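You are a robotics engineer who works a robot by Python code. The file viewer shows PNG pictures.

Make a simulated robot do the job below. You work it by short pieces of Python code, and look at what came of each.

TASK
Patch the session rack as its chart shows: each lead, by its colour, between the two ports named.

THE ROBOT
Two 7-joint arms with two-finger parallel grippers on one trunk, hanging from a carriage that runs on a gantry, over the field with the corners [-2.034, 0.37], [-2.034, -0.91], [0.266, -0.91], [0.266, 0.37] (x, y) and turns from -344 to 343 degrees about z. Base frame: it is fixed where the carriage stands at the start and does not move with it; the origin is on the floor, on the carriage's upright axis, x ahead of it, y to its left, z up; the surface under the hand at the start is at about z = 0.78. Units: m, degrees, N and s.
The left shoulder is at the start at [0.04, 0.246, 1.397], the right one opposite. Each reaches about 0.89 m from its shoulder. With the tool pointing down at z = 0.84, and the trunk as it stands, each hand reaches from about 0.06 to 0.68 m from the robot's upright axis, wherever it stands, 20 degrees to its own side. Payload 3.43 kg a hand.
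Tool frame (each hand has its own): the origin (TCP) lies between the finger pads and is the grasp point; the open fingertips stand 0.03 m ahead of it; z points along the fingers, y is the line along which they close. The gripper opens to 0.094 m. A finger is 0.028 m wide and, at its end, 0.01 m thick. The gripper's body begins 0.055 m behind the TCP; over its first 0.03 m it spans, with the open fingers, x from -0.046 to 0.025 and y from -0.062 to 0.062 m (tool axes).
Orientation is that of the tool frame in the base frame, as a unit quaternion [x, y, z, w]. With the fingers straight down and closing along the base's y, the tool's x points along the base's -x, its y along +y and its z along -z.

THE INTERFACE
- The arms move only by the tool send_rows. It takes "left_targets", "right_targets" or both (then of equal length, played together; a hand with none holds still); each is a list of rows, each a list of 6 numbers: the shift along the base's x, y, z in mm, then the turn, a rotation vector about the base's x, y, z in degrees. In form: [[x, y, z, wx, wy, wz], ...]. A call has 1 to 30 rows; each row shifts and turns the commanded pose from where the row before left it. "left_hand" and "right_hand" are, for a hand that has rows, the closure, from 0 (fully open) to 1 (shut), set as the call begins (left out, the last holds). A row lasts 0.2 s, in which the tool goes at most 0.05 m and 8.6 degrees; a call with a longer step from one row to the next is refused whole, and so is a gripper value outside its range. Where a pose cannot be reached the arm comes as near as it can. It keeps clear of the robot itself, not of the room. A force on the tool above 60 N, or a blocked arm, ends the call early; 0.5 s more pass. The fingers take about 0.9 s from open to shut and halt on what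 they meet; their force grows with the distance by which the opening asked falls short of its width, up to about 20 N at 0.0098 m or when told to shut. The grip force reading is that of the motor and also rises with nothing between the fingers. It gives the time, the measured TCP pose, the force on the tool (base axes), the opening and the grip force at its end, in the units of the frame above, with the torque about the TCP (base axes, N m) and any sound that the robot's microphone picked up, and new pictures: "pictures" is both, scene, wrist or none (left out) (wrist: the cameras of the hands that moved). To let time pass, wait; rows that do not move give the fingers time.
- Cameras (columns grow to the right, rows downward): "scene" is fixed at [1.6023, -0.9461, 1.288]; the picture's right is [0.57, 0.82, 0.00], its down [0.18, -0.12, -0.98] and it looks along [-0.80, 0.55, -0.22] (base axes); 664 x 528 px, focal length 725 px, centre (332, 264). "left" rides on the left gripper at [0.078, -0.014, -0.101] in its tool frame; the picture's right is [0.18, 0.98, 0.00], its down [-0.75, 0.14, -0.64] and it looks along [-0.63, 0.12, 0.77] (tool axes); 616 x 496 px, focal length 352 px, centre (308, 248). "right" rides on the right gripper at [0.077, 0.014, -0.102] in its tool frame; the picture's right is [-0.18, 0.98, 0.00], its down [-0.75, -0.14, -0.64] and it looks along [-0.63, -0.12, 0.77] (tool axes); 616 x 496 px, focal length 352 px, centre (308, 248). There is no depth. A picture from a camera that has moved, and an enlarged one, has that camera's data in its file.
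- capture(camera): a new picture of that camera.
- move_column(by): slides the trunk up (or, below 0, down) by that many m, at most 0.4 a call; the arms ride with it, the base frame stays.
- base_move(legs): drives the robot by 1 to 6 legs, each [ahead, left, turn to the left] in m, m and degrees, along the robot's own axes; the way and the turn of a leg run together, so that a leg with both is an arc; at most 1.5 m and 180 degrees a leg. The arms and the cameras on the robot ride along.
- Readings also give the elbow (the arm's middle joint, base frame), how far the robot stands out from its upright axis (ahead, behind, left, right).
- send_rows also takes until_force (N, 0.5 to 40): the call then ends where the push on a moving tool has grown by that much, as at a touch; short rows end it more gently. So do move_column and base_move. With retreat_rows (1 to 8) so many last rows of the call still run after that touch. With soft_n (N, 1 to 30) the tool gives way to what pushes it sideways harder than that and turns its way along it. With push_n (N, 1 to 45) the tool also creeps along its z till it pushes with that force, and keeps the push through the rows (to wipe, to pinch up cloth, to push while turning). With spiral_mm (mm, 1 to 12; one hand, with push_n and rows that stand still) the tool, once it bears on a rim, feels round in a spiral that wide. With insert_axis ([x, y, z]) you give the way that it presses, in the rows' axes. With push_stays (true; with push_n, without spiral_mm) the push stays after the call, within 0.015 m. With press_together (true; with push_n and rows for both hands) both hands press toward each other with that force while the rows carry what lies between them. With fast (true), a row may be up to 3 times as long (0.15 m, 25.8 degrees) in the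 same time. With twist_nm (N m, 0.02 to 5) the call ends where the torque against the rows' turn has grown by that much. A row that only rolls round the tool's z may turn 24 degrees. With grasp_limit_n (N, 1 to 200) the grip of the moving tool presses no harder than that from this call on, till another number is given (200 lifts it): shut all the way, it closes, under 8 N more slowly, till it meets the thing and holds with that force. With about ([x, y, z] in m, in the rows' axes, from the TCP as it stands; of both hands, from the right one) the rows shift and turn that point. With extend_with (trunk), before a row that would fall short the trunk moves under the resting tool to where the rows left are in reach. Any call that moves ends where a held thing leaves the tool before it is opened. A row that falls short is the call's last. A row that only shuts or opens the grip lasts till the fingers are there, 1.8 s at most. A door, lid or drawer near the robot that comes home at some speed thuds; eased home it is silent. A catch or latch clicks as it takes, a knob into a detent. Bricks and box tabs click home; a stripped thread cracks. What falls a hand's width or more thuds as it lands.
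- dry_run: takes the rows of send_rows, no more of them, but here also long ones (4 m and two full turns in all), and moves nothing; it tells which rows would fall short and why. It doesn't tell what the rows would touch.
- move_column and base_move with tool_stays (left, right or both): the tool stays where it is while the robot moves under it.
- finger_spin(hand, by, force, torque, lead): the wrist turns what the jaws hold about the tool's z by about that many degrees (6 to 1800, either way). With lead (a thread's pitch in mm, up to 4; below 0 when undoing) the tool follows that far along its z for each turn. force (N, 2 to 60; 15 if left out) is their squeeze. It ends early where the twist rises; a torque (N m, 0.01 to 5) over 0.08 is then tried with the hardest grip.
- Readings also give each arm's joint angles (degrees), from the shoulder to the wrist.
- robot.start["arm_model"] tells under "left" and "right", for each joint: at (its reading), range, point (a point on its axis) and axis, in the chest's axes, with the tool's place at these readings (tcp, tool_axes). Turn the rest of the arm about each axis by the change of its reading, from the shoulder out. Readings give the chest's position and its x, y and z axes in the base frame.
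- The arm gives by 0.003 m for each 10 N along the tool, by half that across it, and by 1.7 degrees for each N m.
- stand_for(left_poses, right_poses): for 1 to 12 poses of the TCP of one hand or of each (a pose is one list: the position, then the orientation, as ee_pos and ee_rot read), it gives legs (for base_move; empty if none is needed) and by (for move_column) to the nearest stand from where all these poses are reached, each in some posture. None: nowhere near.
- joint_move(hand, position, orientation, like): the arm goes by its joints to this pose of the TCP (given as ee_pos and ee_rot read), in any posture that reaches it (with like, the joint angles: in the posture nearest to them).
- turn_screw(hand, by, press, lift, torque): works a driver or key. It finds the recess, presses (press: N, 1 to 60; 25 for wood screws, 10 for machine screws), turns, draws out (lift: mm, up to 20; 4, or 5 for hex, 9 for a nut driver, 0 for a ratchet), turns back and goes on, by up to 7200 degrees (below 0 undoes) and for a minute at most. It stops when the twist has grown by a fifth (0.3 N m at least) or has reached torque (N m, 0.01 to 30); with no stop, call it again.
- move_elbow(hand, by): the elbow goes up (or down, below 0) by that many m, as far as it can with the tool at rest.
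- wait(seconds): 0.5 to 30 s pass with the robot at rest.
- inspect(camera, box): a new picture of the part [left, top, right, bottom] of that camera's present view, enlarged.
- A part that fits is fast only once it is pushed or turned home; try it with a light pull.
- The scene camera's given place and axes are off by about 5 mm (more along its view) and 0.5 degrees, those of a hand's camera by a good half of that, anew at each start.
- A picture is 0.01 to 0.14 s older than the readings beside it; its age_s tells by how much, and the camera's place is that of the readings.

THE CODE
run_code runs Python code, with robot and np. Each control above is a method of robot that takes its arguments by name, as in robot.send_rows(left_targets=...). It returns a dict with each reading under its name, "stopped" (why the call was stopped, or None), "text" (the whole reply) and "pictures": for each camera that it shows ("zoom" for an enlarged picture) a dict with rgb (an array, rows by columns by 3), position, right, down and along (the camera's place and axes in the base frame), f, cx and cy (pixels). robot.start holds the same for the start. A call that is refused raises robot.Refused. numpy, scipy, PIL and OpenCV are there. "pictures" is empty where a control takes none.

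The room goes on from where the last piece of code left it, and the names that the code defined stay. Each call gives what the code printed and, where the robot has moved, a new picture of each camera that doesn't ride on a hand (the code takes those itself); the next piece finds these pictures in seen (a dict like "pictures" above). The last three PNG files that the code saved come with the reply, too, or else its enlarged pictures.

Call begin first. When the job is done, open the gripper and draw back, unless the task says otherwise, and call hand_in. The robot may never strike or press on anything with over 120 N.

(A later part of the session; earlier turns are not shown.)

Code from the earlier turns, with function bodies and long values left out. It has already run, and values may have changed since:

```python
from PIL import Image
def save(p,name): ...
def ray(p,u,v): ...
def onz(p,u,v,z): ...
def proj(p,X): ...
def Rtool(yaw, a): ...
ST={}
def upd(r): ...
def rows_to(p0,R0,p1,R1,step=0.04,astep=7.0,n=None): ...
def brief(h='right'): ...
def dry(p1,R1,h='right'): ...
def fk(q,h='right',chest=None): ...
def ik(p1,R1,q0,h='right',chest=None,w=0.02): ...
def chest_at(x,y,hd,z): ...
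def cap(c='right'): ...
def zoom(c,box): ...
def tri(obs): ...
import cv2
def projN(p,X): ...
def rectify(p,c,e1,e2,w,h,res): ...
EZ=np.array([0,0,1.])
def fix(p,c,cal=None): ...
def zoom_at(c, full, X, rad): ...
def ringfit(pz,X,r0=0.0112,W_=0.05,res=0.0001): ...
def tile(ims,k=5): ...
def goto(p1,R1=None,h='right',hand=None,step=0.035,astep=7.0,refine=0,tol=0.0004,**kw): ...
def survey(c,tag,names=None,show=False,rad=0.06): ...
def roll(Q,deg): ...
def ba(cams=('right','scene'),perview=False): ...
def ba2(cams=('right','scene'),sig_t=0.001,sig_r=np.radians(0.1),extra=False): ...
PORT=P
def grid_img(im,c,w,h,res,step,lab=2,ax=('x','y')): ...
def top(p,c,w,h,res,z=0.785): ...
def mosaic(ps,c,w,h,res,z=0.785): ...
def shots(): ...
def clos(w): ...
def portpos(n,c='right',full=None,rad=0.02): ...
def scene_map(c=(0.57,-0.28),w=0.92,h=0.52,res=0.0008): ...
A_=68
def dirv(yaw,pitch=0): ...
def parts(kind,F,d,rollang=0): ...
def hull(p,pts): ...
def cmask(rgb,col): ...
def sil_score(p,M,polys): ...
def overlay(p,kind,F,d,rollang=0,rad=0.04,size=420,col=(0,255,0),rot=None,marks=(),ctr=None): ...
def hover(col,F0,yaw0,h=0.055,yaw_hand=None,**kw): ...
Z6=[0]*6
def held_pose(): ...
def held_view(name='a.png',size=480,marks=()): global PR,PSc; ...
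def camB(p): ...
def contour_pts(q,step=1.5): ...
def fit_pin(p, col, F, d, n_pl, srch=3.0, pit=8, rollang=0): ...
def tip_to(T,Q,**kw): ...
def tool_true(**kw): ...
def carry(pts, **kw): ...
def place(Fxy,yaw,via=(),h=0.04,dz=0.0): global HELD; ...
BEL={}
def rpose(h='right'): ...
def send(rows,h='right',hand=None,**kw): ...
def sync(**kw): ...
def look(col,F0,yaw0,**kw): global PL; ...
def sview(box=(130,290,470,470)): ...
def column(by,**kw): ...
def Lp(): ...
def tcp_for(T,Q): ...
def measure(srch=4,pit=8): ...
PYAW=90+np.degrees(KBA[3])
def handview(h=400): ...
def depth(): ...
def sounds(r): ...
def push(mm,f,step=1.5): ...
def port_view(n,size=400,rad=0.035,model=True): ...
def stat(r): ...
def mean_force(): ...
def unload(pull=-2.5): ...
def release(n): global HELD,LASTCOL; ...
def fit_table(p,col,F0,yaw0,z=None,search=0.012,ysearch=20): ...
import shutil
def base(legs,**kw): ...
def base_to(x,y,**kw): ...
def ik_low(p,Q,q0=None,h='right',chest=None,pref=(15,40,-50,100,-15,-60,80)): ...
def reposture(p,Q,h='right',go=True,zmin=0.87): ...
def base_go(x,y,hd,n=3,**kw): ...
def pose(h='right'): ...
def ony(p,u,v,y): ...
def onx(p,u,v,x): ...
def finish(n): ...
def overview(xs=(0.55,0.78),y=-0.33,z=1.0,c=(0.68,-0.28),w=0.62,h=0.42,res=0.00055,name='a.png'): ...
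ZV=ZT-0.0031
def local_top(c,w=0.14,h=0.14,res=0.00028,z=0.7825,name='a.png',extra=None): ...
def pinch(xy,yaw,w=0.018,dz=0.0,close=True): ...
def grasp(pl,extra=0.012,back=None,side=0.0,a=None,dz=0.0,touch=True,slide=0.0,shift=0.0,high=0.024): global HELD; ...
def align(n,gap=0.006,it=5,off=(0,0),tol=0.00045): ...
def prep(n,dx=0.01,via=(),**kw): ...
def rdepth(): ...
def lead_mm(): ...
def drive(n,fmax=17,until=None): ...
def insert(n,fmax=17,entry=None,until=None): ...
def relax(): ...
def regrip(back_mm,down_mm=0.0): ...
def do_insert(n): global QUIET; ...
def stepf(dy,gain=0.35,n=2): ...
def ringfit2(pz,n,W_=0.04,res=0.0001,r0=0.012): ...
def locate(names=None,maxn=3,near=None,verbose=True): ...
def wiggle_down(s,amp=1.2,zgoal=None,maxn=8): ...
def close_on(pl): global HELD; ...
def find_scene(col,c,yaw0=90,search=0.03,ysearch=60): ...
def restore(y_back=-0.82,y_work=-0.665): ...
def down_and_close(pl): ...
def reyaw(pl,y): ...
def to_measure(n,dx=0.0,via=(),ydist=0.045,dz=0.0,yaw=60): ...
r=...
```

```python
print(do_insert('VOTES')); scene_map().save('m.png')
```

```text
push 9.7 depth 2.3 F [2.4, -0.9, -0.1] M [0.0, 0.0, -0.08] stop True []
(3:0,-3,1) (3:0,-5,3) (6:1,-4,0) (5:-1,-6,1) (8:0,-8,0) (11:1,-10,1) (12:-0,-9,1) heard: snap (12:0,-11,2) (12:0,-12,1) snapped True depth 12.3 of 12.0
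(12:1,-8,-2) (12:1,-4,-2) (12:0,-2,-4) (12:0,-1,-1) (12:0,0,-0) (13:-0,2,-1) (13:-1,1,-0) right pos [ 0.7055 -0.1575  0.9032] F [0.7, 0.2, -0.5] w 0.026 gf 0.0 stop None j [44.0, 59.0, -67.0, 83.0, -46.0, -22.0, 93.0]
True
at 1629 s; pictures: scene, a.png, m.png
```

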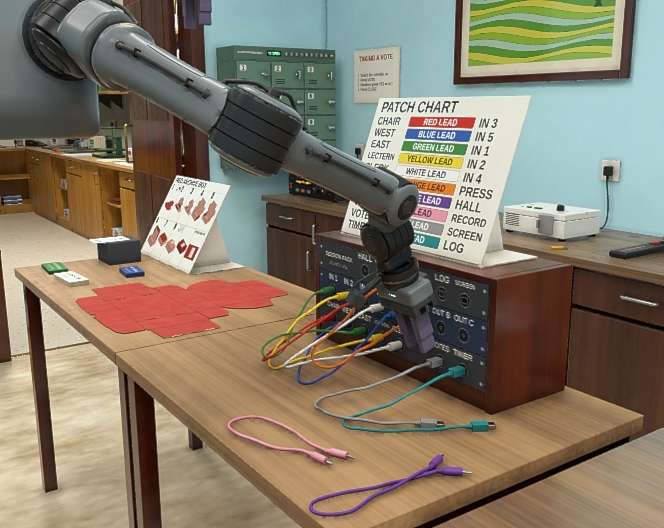

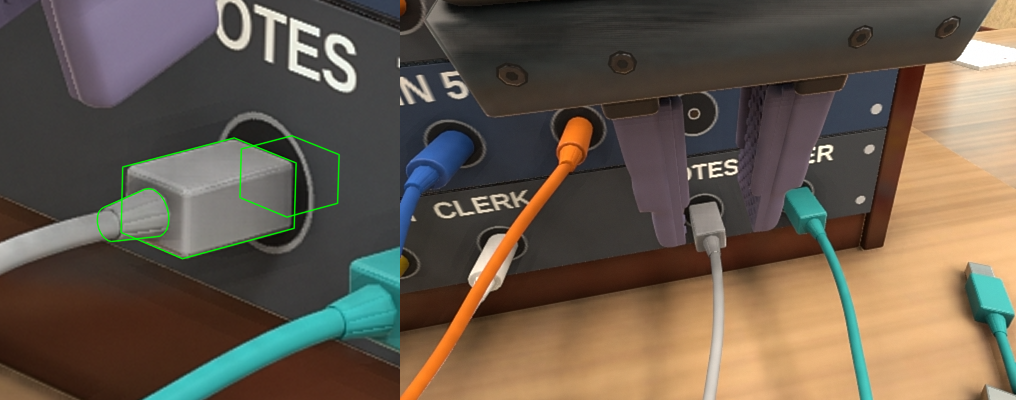

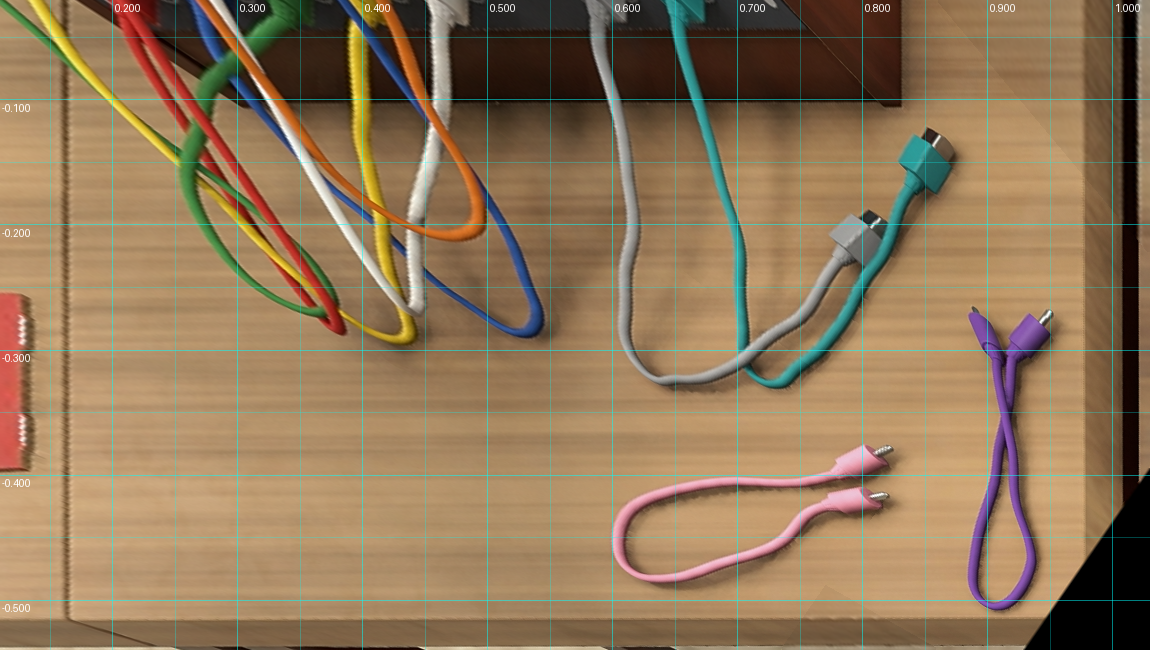

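```python
carry([((0.76,-0.23,0.94),Rtool(95,A_)),((0.89,-0.29,0.92),Rtool(115,A_))])
hover('purple',(0.897,-0.28),120,h=0.05,search=0.012,ysearch=25)
```

```text
locate [] [ 0.  0. -0.] res []
plug purple [ 0.9022 -0.2836  0.7863] 114.4 q 0.75
right pos [ 0.9122 -0.3068  0.8637] F [-0.3, 0.9, 0.5] w 0.0601 gf 0.1 stop None j [35.0, 74.0, -74.0, 62.0, -34.0, 20.0, 47.0]
at 1633 s; pictures: scene, a.png
```

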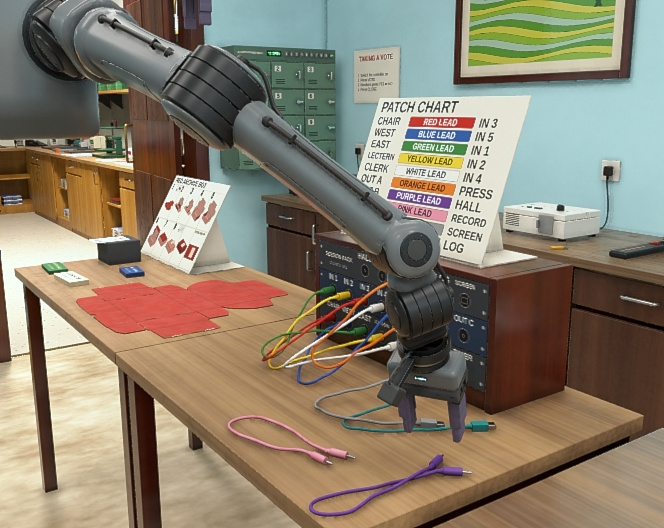

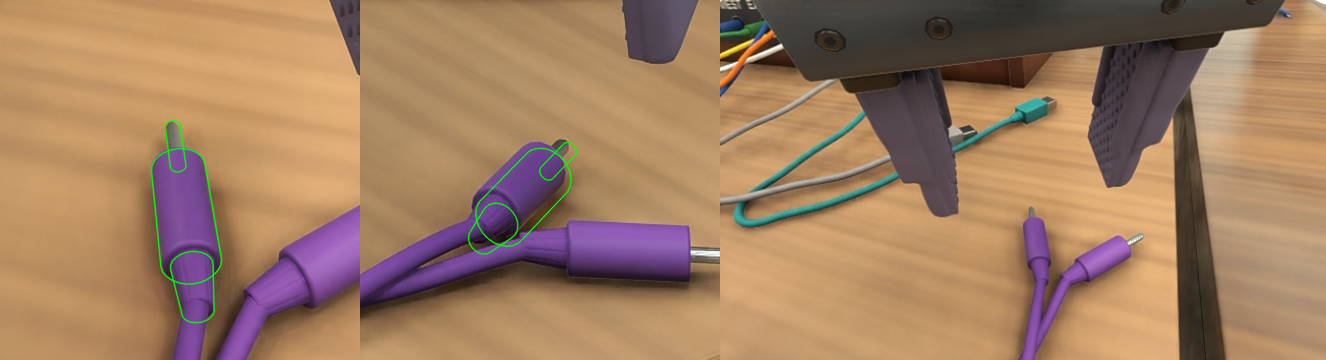

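```python
if grasp(PL,extra=0.007,back=0.017):
    send([[0,0,8,0,0,0]]*2)
    place((0.862,-0.262),100,h=0.018)
    hover('purple',(0.861,-0.272),100,h=0.05,search=0.015,ysearch=25)
```

```text
touch z 0.8136 True
right pos [ 0.9092 -0.2991  0.8134] F [0.4, -0.3, -0.3] w 0.0109 gf 19.7 stop None j [32.0, 66.0, -74.0, 52.0, -30.0, 20.0, 50.0]
right pos [ 0.87   -0.2872  0.8138] F [-0.6, 0.9, -0.1] w 0.0109 gf 19.6 stop stopped in row 7 (right hand): the force on the tool changed by as much as was asked; the commanded pose now lies on the row's line, as far along as the tool got j [26.0, 69.0, -68.0, 67.0, -26.0, 5.0, 68.0]
locate [] [0. 0. 0.] res []
plug purple [ 0.8586 -0.2733  0.7863] 108.7 q 0.7
right pos [ 0.8634 -0.3037  0.8626] F [0.0, 0.5, -0.1] w 0.0597 gf 0.1 stop None j [24.0, 78.0, -66.0, 80.0, -26.0, 2.0, 73.0]
at 1648 s; pictures: scene, a.png
```

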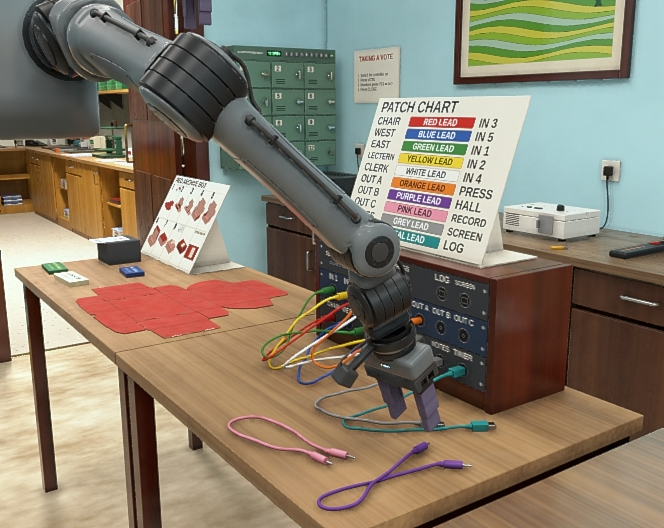

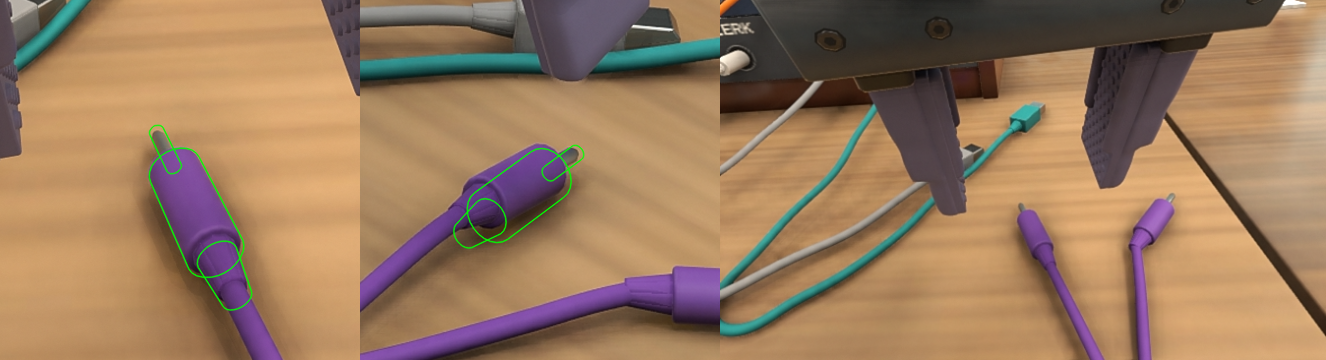

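```python
if grasp(PL):
    p,Q=pose()
    prep('OUTB',dx=0.035,via=[(p+[0,0.005,0.05],Q),((0.85,-0.24,0.94),Rtool(100,A_)),((0.78,-0.20,0.945),Rtool(80,A_))]); shutil.copy('a.png','b.png')
    scene_map().save('m.png')
```

```text
touch z 0.8131 True
right pos [ 0.8672 -0.2989  0.8134] F [0.3, 0.3, 1.5] w 0.0106 gf 19.9 stop None j [25.0, 69.0, -68.0, 65.0, -27.0, 10.0, 59.0]
right pos [ 0.7194 -0.1846  0.9282] F [-0.7, -0.7, 0.0] w 0.0106 gf 19.9 stop None j [38.0, 60.0, -57.0, 92.0, -56.0, -38.0, 127.0]
locate ['OUTB', 'VOTES', 'OUTA'] [ 0.21 -1.72 -0.71] res [(90, 0.04, -0.19), (58, 0.05, 0.46), (65, 0.02, 0.28)]
in hand: shift [-0.04  0.15 -4.21] score 1.32 tilt 63.8 face ahead of finger/box mm 3.0 11.8
locate ['OUTC', 'OUTA', 'TIMER'] [-0.38  0.41  0.4 ] res [(69, 0.07, -0.71), (64, 0.04, 0.05), (58, 0.04, 0.83)]
 tip err mm [ 1.67 -0.5   0.71] rot [ 0.05  0.   -0.42] 3
 tip err mm [ 0.74 -1.45 -0.47] rot [-0.05 -0.04 -0.24] 3
 tip err mm [ 0.   -0.74  0.73] rot [-0.06 -0.15 -0.31] 3
 tip err mm [-0.03 -0.64 -0.09] rot [-0.01 -0.13 -0.2 ] 3
right pos [ 0.7041 -0.1517  0.9257] F [1.2, 0.0, -0.5] w 0.0107 gf 20.4 stop None j [39.0, 61.0, -60.0, 88.0, -44.0, -25.0, 91.0]
at 1664 s; pictures: scene, a.png, b.png, m.png
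```

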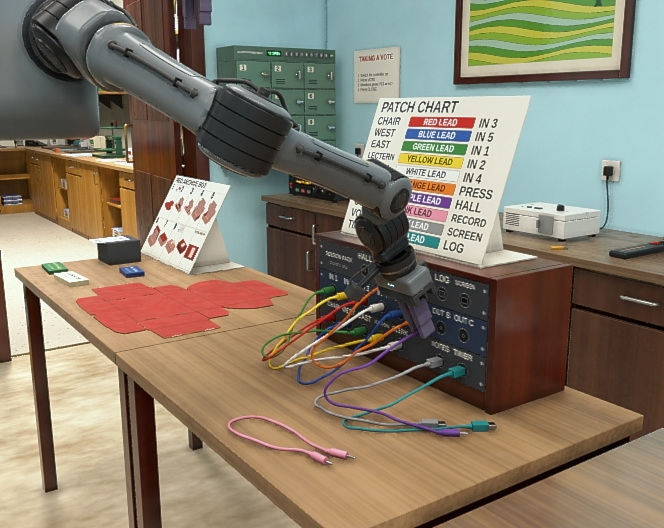

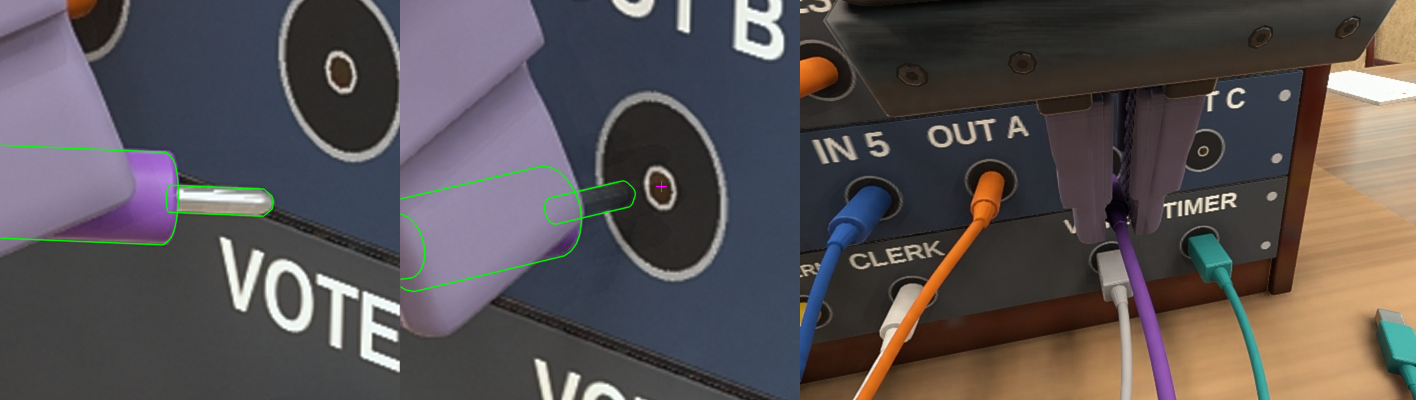

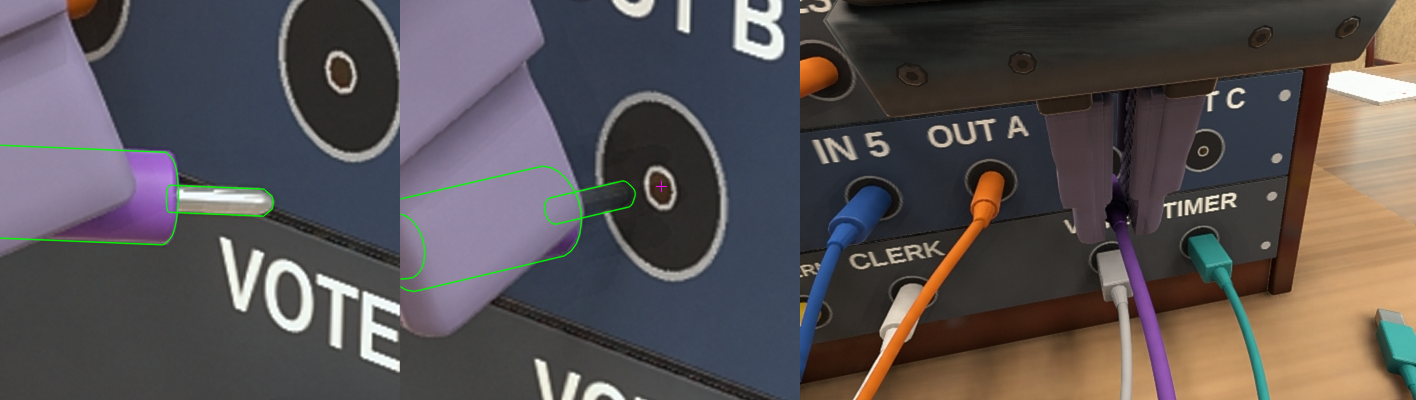

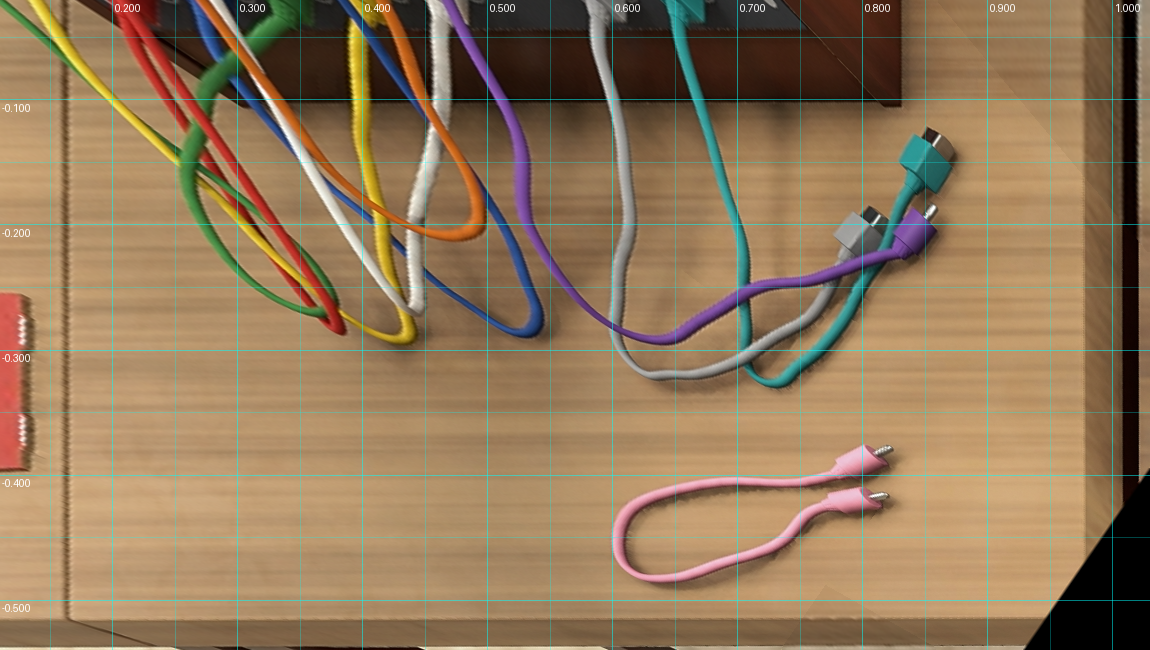

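```python
ok=do_insert('OUTB'); print(ok)
if ok:
    shutil.copy('a.png','b.png')
    carry([((0.76,-0.21,0.98),Rtool(85,A_)),((0.84,-0.24,0.93),Rtool(70,A_))])
    hover('purple',(0.853,-0.203),55,h=0.06,search=0.012,ysearch=25)
```

```text
push 9.5 depth 4.1 F [1.2, -2.6, 0.8] M [-0.03, -0.02, -0.02] stop False []
(5:1,-4,1) (6:-0,-3,-1) (8:-0,-5,1) (9:-1,-8,0) (11:-0,-11,1) (10:-0,-13,1) (13:-0,-10,-0) heard: snap (13:0,-11,-1) (13:0,-13,2) snapped True depth 13.7 of 13.5
(14:0,-9,-2) (14:0,-6,-2) (13:1,-2,-3) (13:1,-1,-1) (14:-0,2,-1) (14:-2,0,2) right pos [ 0.7073 -0.1582  0.9623] F [0.9, 0.7, 0.0] w 0.0215 gf 0.0 stop None j [41.0, 65.0, -60.0, 94.0, -48.0, -25.0, 96.0]
True
locate ['TIMER'] [ 0.59 -1.51 -1.55] res [(63, 0.03, -0.44)]
plug purple [ 0.8589 -0.2023  0.7863] 50.6 q 0.73
right pos [ 0.8347 -0.2274  0.8731] F [1.0, 0.0, -0.8] w 0.0597 gf 0.1 stop None j [32.0, 67.0, -61.0, 80.0, -40.0, -26.0, 117.0]
at 1691 s; pictures: scene, b.png, a.png
```

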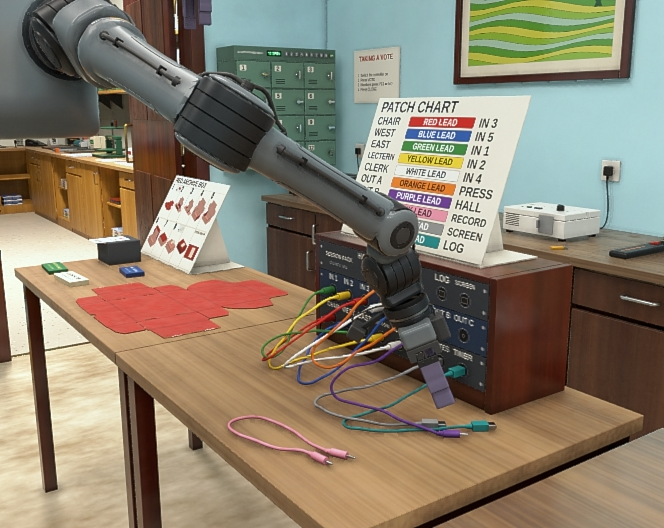

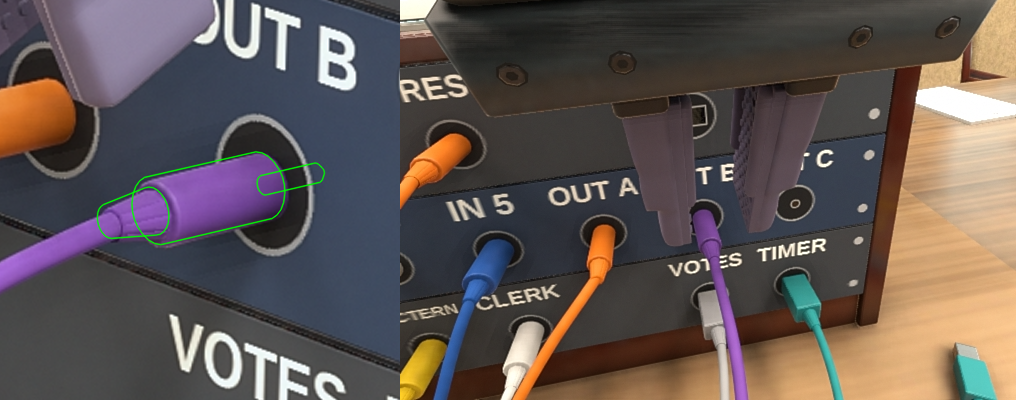

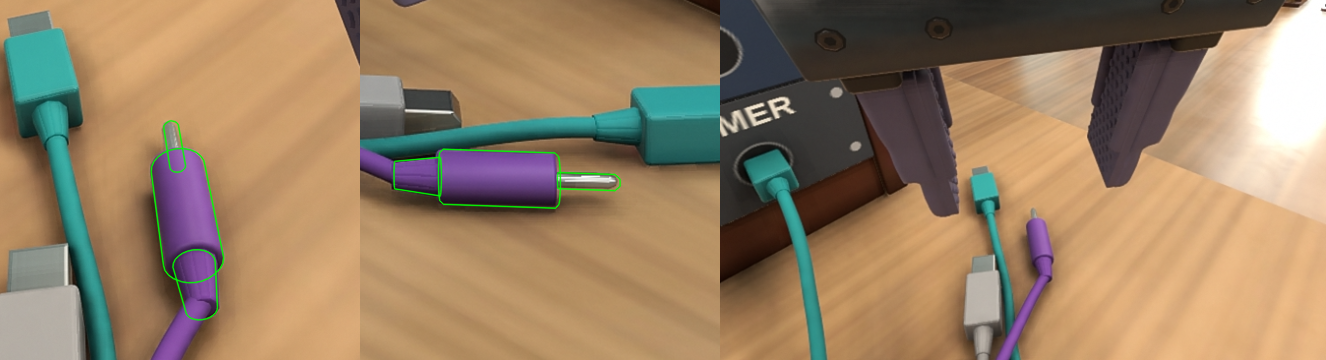

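```python
if grasp(PL,extra=0.007,side=0.001):
    if 0.0098<ST['right_gripper_width']<0.0115:
        p,Q=pose()
        to_measure('LOG',dx=0.03,via=[(p+[0,-0.005,0.06],Q),((0.81,-0.22,0.96),Rtool(60,A_))],ydist=0.05); i1=measure()
        Q=Rtool(PYAW,HELD['a'])
        carry([((0.66,-0.215,1.03),Rtool(75,A_)),((0.56,-0.21,1.035),Q),(tcp_for(PORT['HALL']+[0,-0.035,0.01],Q),Q)],step=0.015); brief()
        i2=align('HALL'); brief(); Image.fromarray(np.hstack([i1,i2,handview()])).save('a.png')
```

```text
touch z 0.8174 True
too high
at 1696 s; pictures: scene
```

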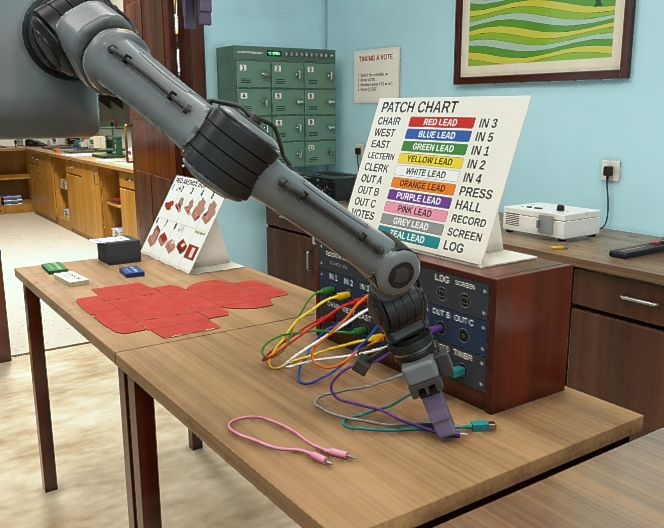

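```python
brief(); print(ST['right_moment'])
full=fix(cap(),'right')
Image.fromarray(np.hstack([cv2.resize(sview((400,400,490,460)),(675,450)),cv2.resize(np.asarray(zoom_at('right',full,PL['F']-dirv(PL['yaw'])*0.02,0.04)['rgb'])[::-1,::-1],(560,450))])).save('a.png')
```

```text
right pos [ 0.8416 -0.2242  0.8174] F [-0.6, 0.0, 1.7] w 0.0195 gf 0.0 stop stopped in row 5 (right hand): the force on the tool changed by as much as was asked; the commanded pose now lies on the row's line, as far along as the tool got j [30.0, 59.0, -62.0, 68.0, -35.0, -26.0, 114.0]
[-0.02, 0.0, 0.0]
at 1696 s; pictures: a.png
```

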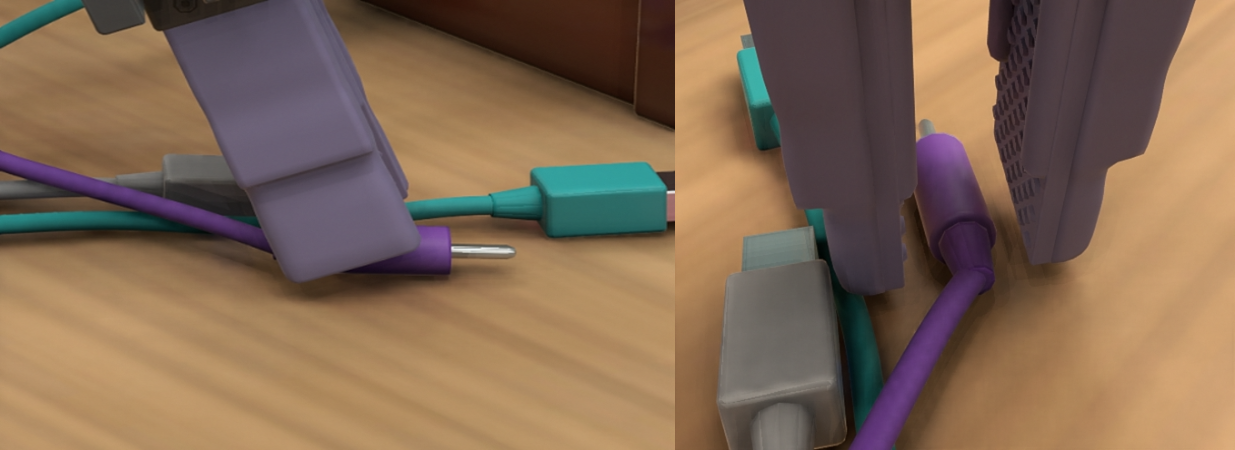

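```python
d=dirv(PL['yaw']); s=np.cross(d,EZ)
send([[0,0,1.5,0,0,0],list(s*2.2+d*0.5)+[0,0,0],list(s*2.2+d*0.5)+[0,0,0],Z6])
pl=dict(PL); pl['F']=PL['F']+s*0.003
ok=down_and_close(pl); print(ok)
if ok and 0.0098<ST['right_gripper_width']<0.0115:
    p,Q=pose()
    to_measure('LOG',dx=0.03,via=[(p+[0,-0.005,0.06],Q),((0.81,-0.22,0.96),Rtool(60,A_))],ydist=0.05); i1=measure()
    Image.fromarray(np.hstack([i1,handview()])).save('a.png')
```

```text
touch z 0.8125 True
right pos [ 0.8456 -0.2262  0.8134] F [-0.4, 0.3, 0.5] w 0.0108 gf 19.8 stop None j [30.0, 58.0, -61.0, 67.0, -34.0, -24.0, 113.0]
True
right pos [ 0.7136 -0.1893  0.9901] F [0.3, 0.3, -0.1] w 0.0108 gf 20.3 stop None j [41.0, 63.0, -53.0, 99.0, -69.0, -38.0, 136.0]
locate ['LOG', 'OUTB', 'OUTA'] [ 1.03 -0.68 -0.69] res [(90, 0.03, -0.15), (66, 0.05, -0.03), (66, 0.05, 0.55)]
in hand: shift [-0.86  0.59  0.15] score 1.3 tilt 68.2 face ahead of finger/box mm 1.8 3.7
at 1706 s; pictures: scene, a.png
```

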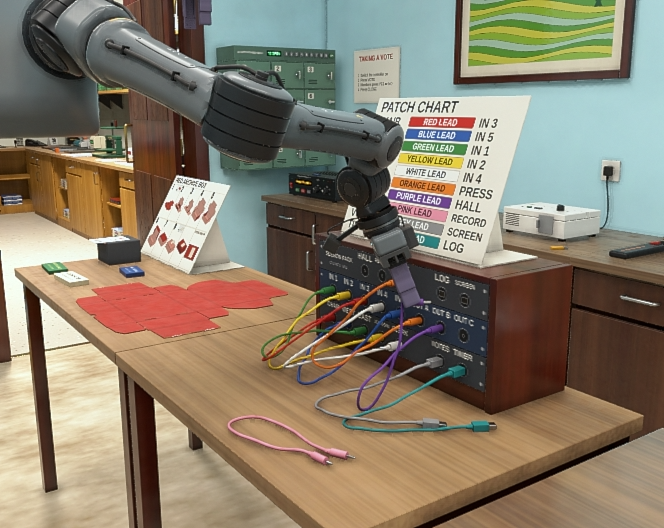

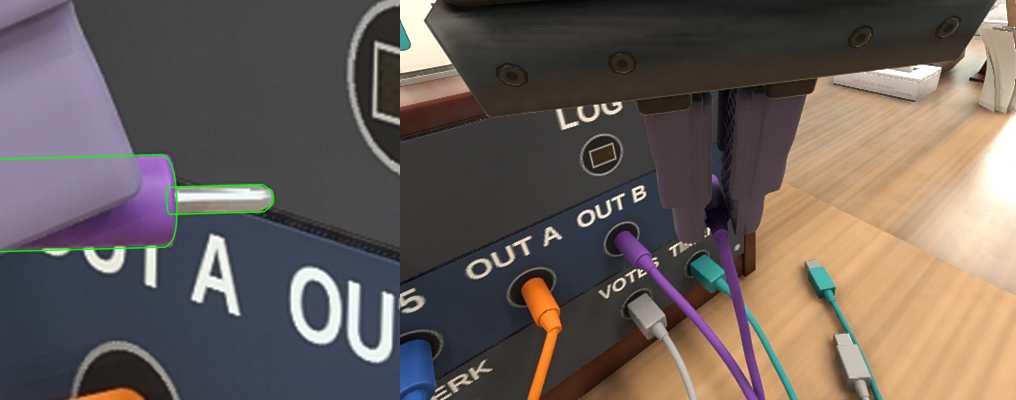

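```python
Q=Rtool(PYAW,HELD['a'])
carry([((0.70,-0.25,1.05),Rtool(80,A_)),((0.61,-0.27,1.08),Rtool(100,A_)),((0.51,-0.25,1.06),Rtool(100,A_)),(tcp_for(PORT['HALL']+[0,-0.04,0.015],Q),Q)],step=0.015); brief()
i2=align('HALL'); brief(); print(ST['right_elbow']); Image.fromarray(np.hstack([i2,handview()])).save('a.png')
```

```text
right pos [ 0.4808 -0.1832  1.0049] F [-0.2, 0.5, 0.6] w 0.0108 gf 19.7 stop None j [68.0, 44.0, -86.0, 108.0, -70.0, -36.0, 141.0]
locate ['RECORD', 'IN2', 'IN4'] [-0.09 -0.71 -1.61] res [(66, 0.04, -0.22), (65, 0.07, 0.11), (66, 0.03, -0.18)]
 tip err mm [ 1.1   0.08 -0.08] rot [-0.25 -0.15 -0.05] 3
 tip err mm [ 1.08 -0.21 -0.45] rot [-0.3  -0.13 -0.04] 3
 tip err mm [-0.54 -0.29  0.74] rot [-0.36 -0.13 -0.11] 3
 tip err mm [-0.5  -0.18 -0.19] rot [-0.39 -0.02 -0.1 ] 3
 tip err mm [ 0.71 -0.23 -0.18] rot [-0.27 -0.15 -0.12] 3
right pos [ 0.4806 -0.1497  0.9896] F [-0.2, 0.2, -0.5] w 0.0108 gf 19.9 stop None j [67.0, 41.0, -86.0, 101.0, -65.0, -36.0, 135.0]
[0.7278, -0.398, 1.288]
at 1715 s; pictures: scene, a.png
```

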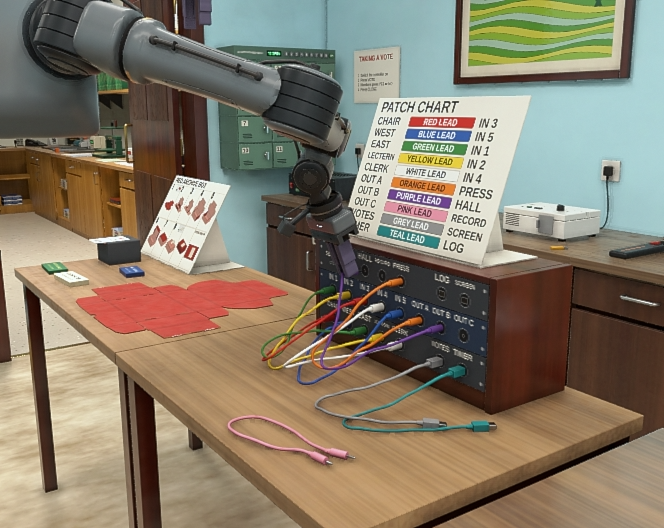

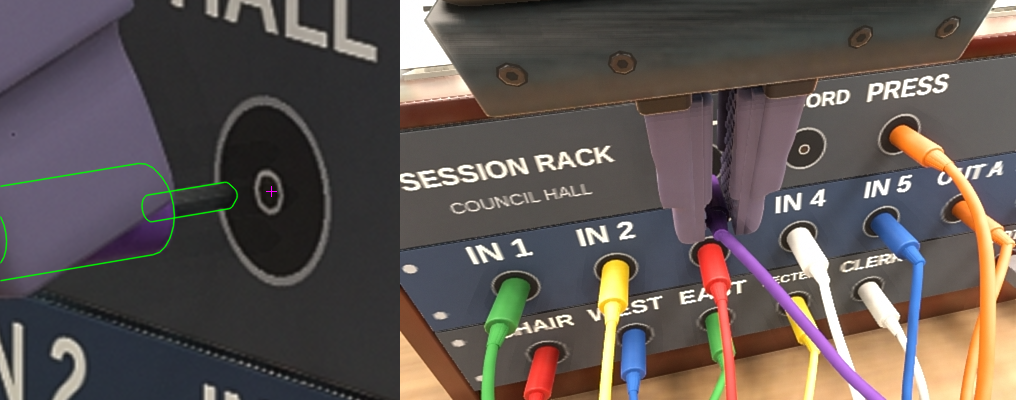

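```python
for i in range(4):
    p,Qt,C=sync(maxn=3,near=PORT['HALL'],verbose=False); e=PORT['HALL']-(p+Qt.apply(HELD['Ft']+HELD['dt']*Lp())); print((e*1000).round(2))
    if abs(e[0])<0.00045 and abs(e[2])<0.00045: break
    send([[np.clip(e[0]*1000*0.5,-0.5,0.5),0,np.clip(e[2]*1000*0.5,-0.4,0.4),0,0,0],Z6])
print(do_insert('HALL'))
```

```text
[ 0.67  5.76 -0.22]
[ 0.69  5.92 -0.1 ]
[-0.66  5.66 -0.01]
[0.05 5.76 0.08]
 push 9.8 depth 4.0 F [1.0, -2.7, 0.8] M [-0.05, -0.01, 0.01] stop False []
(5:-0,-4,1) (7:-1,-4,-0) (8:-0,-6,1) (9:1,-9,2) (11:-1,-11,-0) (14:-0,-9,-1) heard: snap (14:0,-10,0) (14:0,-13,1) snapped True depth 13.6 of 13.5
(14:0,-9,-1) (14:0,-5,-3) (14:1,-1,-3) (14:1,0,-0) (14:-0,2,-2) (14:1,1,2) right pos [ 0.4824 -0.1545  1.0279] F [-0.9, -0.6, -0.1] w 0.0219 gf 0.0 stop None j [70.0, 42.0, -84.0, 105.0, -72.0, -34.0, 141.0]
True
at 1738 s; pictures: scene, a.png
```

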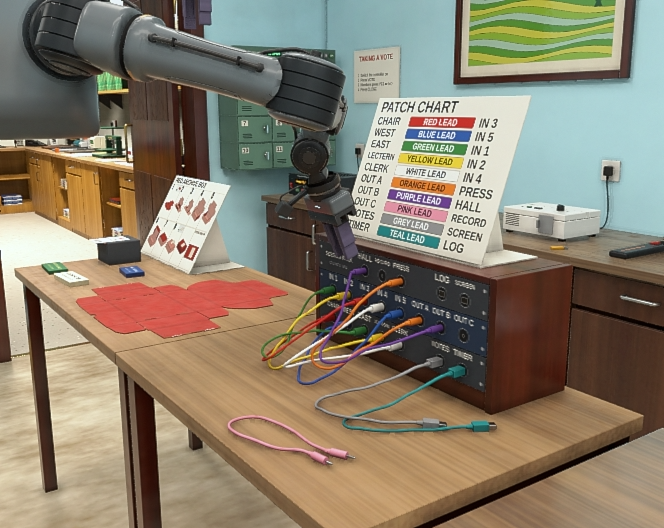

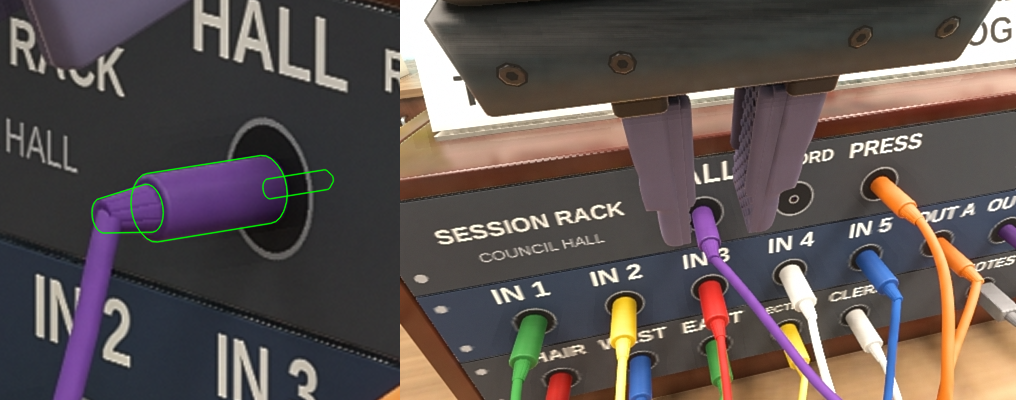

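```python
carry([((0.52,-0.24,1.05),Rtool(90,A_)),((0.70,-0.36,1.02),Rtool(80,A_)),((0.79,-0.40,0.93),Rtool(55,A_))]); brief()
hover('pink',(0.815,-0.387),30,h=0.05,yaw_hand=40,search=0.009,ysearch=20); print(ST['right_elbow'])
```

```text
right pos [ 0.79   -0.4001  0.9299] F [0.4, 0.6, -0.8] w 0.0219 gf 0.2 stop None j [52.0, 94.0, -101.0, 118.0, -26.0, -33.0, 128.0]
locate [] [-0. -0.  0.] res []
plug pink [ 0.8186 -0.3874  0.7863] 26.6 q 0.89
right pos [ 0.7902 -0.4081  0.8633] F [0.9, 0.4, -0.8] w 0.06 gf 0.2 stop None j [47.0, 84.0, -104.0, 109.0, -21.0, -39.0, 144.0]
[0.8473, -0.6154, 1.3394]
at 1744 s; pictures: scene, a.png
```

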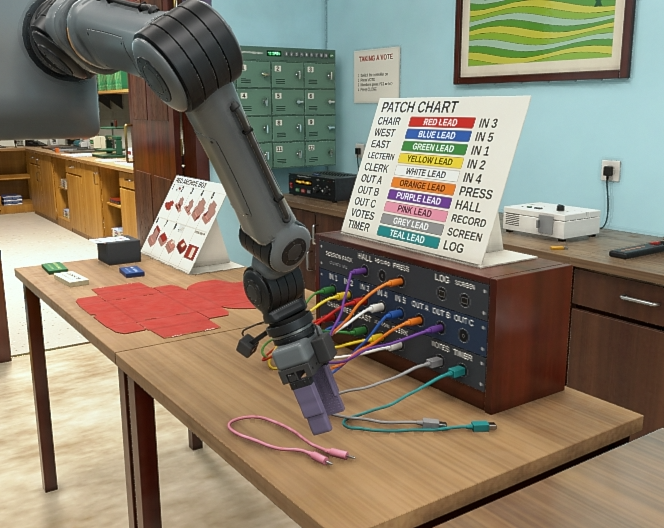

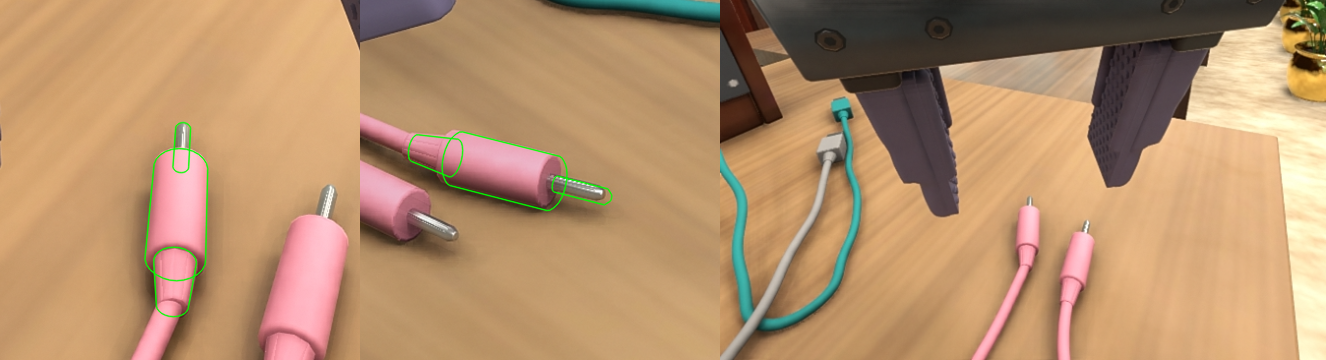

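```python
if grasp(reyaw(PL,28),extra=0.007,side=-0.002):
    if 0.0098<ST['right_gripper_width']<0.0115:
        p,Q=pose()
        prep('OUTC',dx=0.02,via=[(p+[0,0.005,0.05],Rtool(40,A_)),((0.815,-0.35,0.96),Rtool(60,A_)),((0.80,-0.25,0.97),Rtool(65,A_))])
```

```text
touch z 0.813 True
right pos [ 0.7936 -0.398   0.8134] F [-0.5, 0.2, -0.1] w 0.0104 gf 19.5 stop None j [47.0, 74.0, -107.0, 98.0, -25.0, -39.0, 160.0]
right pos [ 0.7593 -0.1835  0.9284] F [0.7, 0.2, 0.6] w 0.0104 gf 19.7 stop None j [64.0, 65.0, -93.0, 89.0, -46.0, -26.0, 132.0]
locate ['OUTC', 'TIMER', 'OUTB'] [0.12 0.28 0.76] res [(90, 0.0, -0.19), (60, 0.12, 0.85), (65, 0.09, -0.13)]
in hand: shift [-2.99  0.56 -0.75] score 1.38 tilt 67.5 face ahead of finger/box mm -0.1 2.9
locate ['OUTB', 'TIMER', 'VOTES'] [-0.5   0.04  0.58] res [(64, 0.06, -0.25), (51, 0.04, 0.63), (60, 0.04, 0.24)]
 tip err mm [ 1.56 -0.46  0.21] rot [-0.25 -0.13  0.33] 3
 tip err mm [ 1.1  -0.64  0.49] rot [-0.2  -0.06  0.3 ] 3
 tip err mm [ 0.02 -0.55  0.44] rot [-0.23 -0.2   0.25] 3
right pos [ 0.7594 -0.1473  0.9268] F [-0.9, 0.7, -1.0] w 0.0104 gf 20.3 stop None j [67.0, 63.0, -98.0, 81.0, -38.0, -10.0, 99.0]
at 1759 s; pictures: scene, a.png
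```

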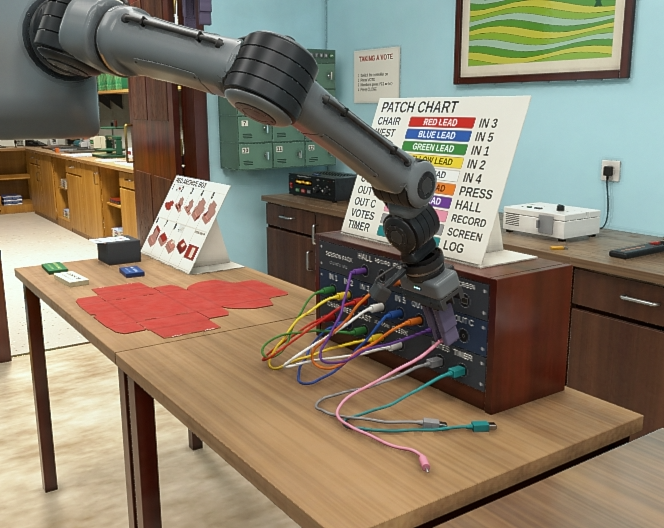

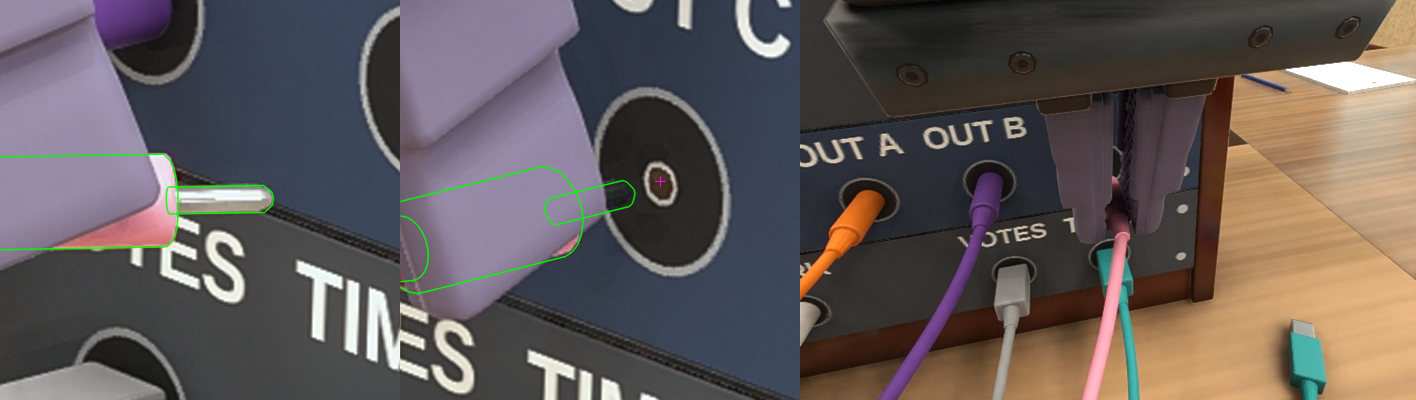

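```python
print(do_insert('OUTC')); scene_map().save('m.png')
```

```text
push 9.6 depth 4.1 F [0.5, -2.4, 0.5] M [0.0, -0.04, -0.02] stop False []
(5:0,-4,1) (7:0,-3,-1) (7:1,-5,1) (8:-0,-8,0) (9:-1,-10,1) (10:-0,-13,1) (13:-1,-11,-0) heard: snap (14:-0,-11,1) (14:-0,-13,2) snapped True depth 13.9 of 13.5
(14:0,-9,-1) (14:1,-4,-3) (14:1,-3,-3) (14:1,-2,-2) (14:-0,-3,-0) (14:0,-1,-1) (14:-1,0,-0) right pos [ 0.7628 -0.1321  0.9255] F [-0.6, -0.6, -0.4] w 0.0107 gf 20.4 stop None j [67.0, 61.0, -97.0, 76.0, -39.0, -8.0, 98.0]
(14:-1,-4,2) (14:-1,-8,2) (14:-1,-9,1) (14:-1,-14,3) (14:-0,-14,0) (14:-0,-16,1) (14:-2,-18,2) snapped False depth 13.7 of 13.5
False
at 1791 s; pictures: scene, a.png, m.png
```

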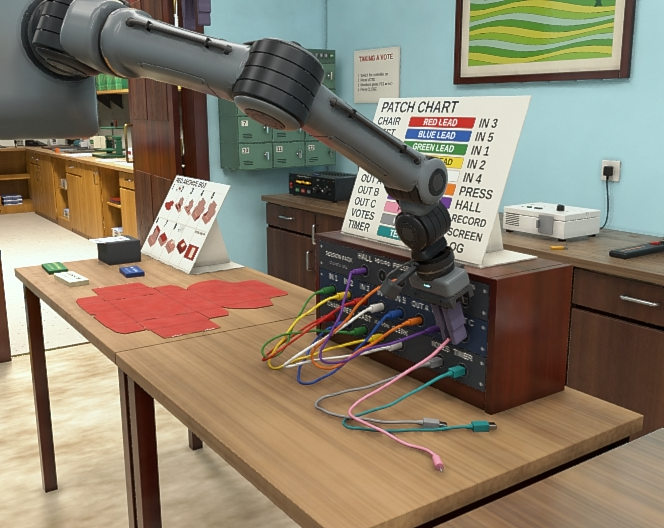

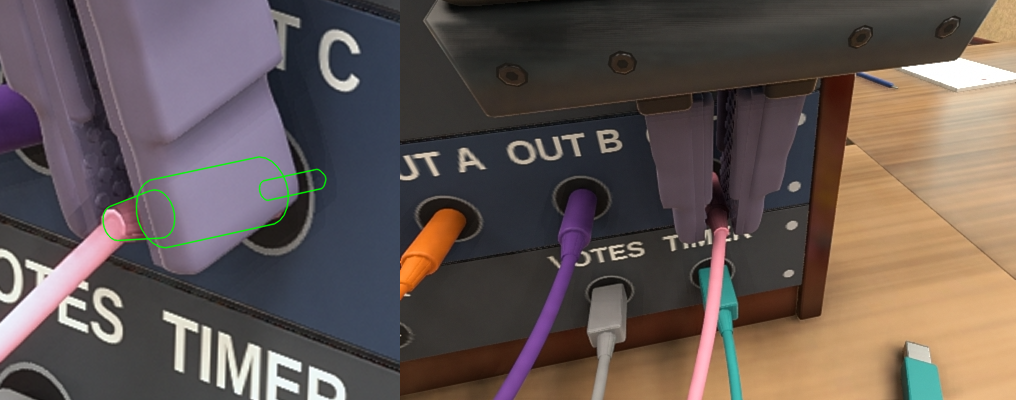

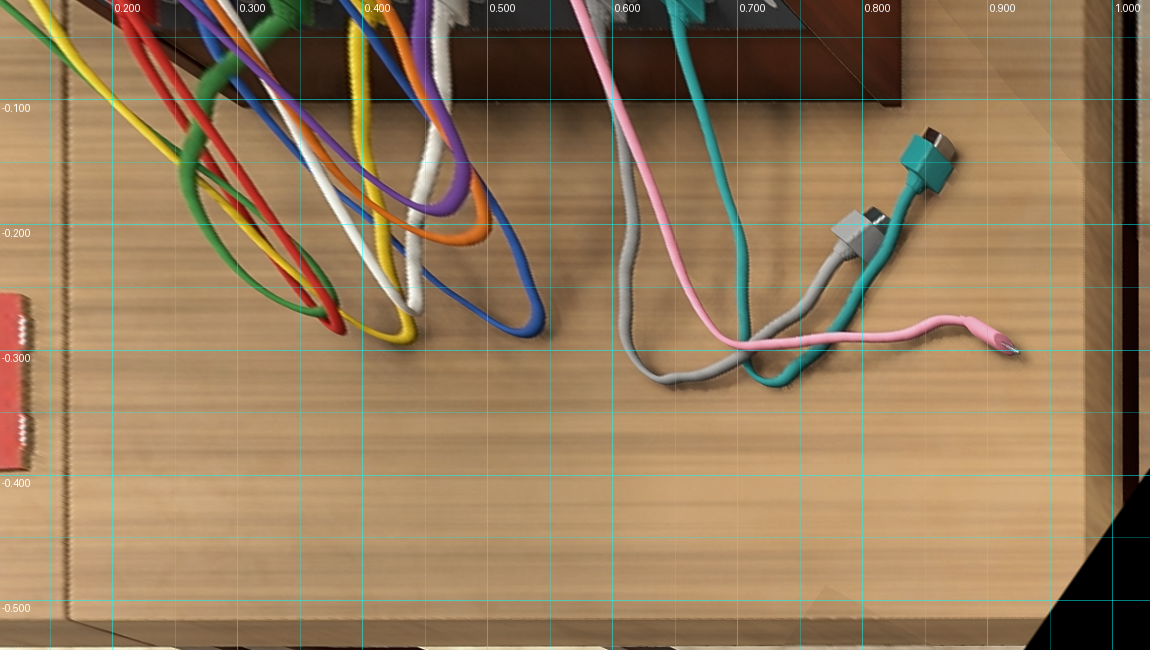

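```python
Image.fromarray(finish('OUTC')).save('b.png')
carry([((0.80,-0.22,0.98),Rtool(95,75)),((0.89,-0.29,0.93),Rtool(130,88)),((0.895,-0.285,0.875),Rtool(148,90))]); send([Z6],hand=clos(0.06))
look('pink',(0.916,-0.297),-32,search=0.009,ysearch=20)
```

```text
(14:2,-13,-2) (14:1,-12,-1) (14:1,-8,-3) (14:1,-4,-4) (14:-0,-3,-0) (13:1,1,-5) (13:1,0,-3) (13:-0,2,1) (13:-0,0,1) right pos [ 0.763  -0.1546  0.9642] F [-0.7, 0.4, -0.6] w 0.0214 gf 0.0 stop None j [68.0, 68.0, -94.0, 86.0, -43.0, -11.0, 100.0]
locate [] [0. 0. 0.] res []
plug pink [ 0.9212 -0.3005  0.7863] -30.0 q 0.9
right pos [ 0.8934 -0.2873  0.8759] F [0.0, 0.4, 0.2] w 0.0593 gf 0.1 stop None j [69.0, 64.0, -111.0, 61.0, -50.0, 10.0, 30.0]
at 1809 s; pictures: scene, b.png, a.png
```

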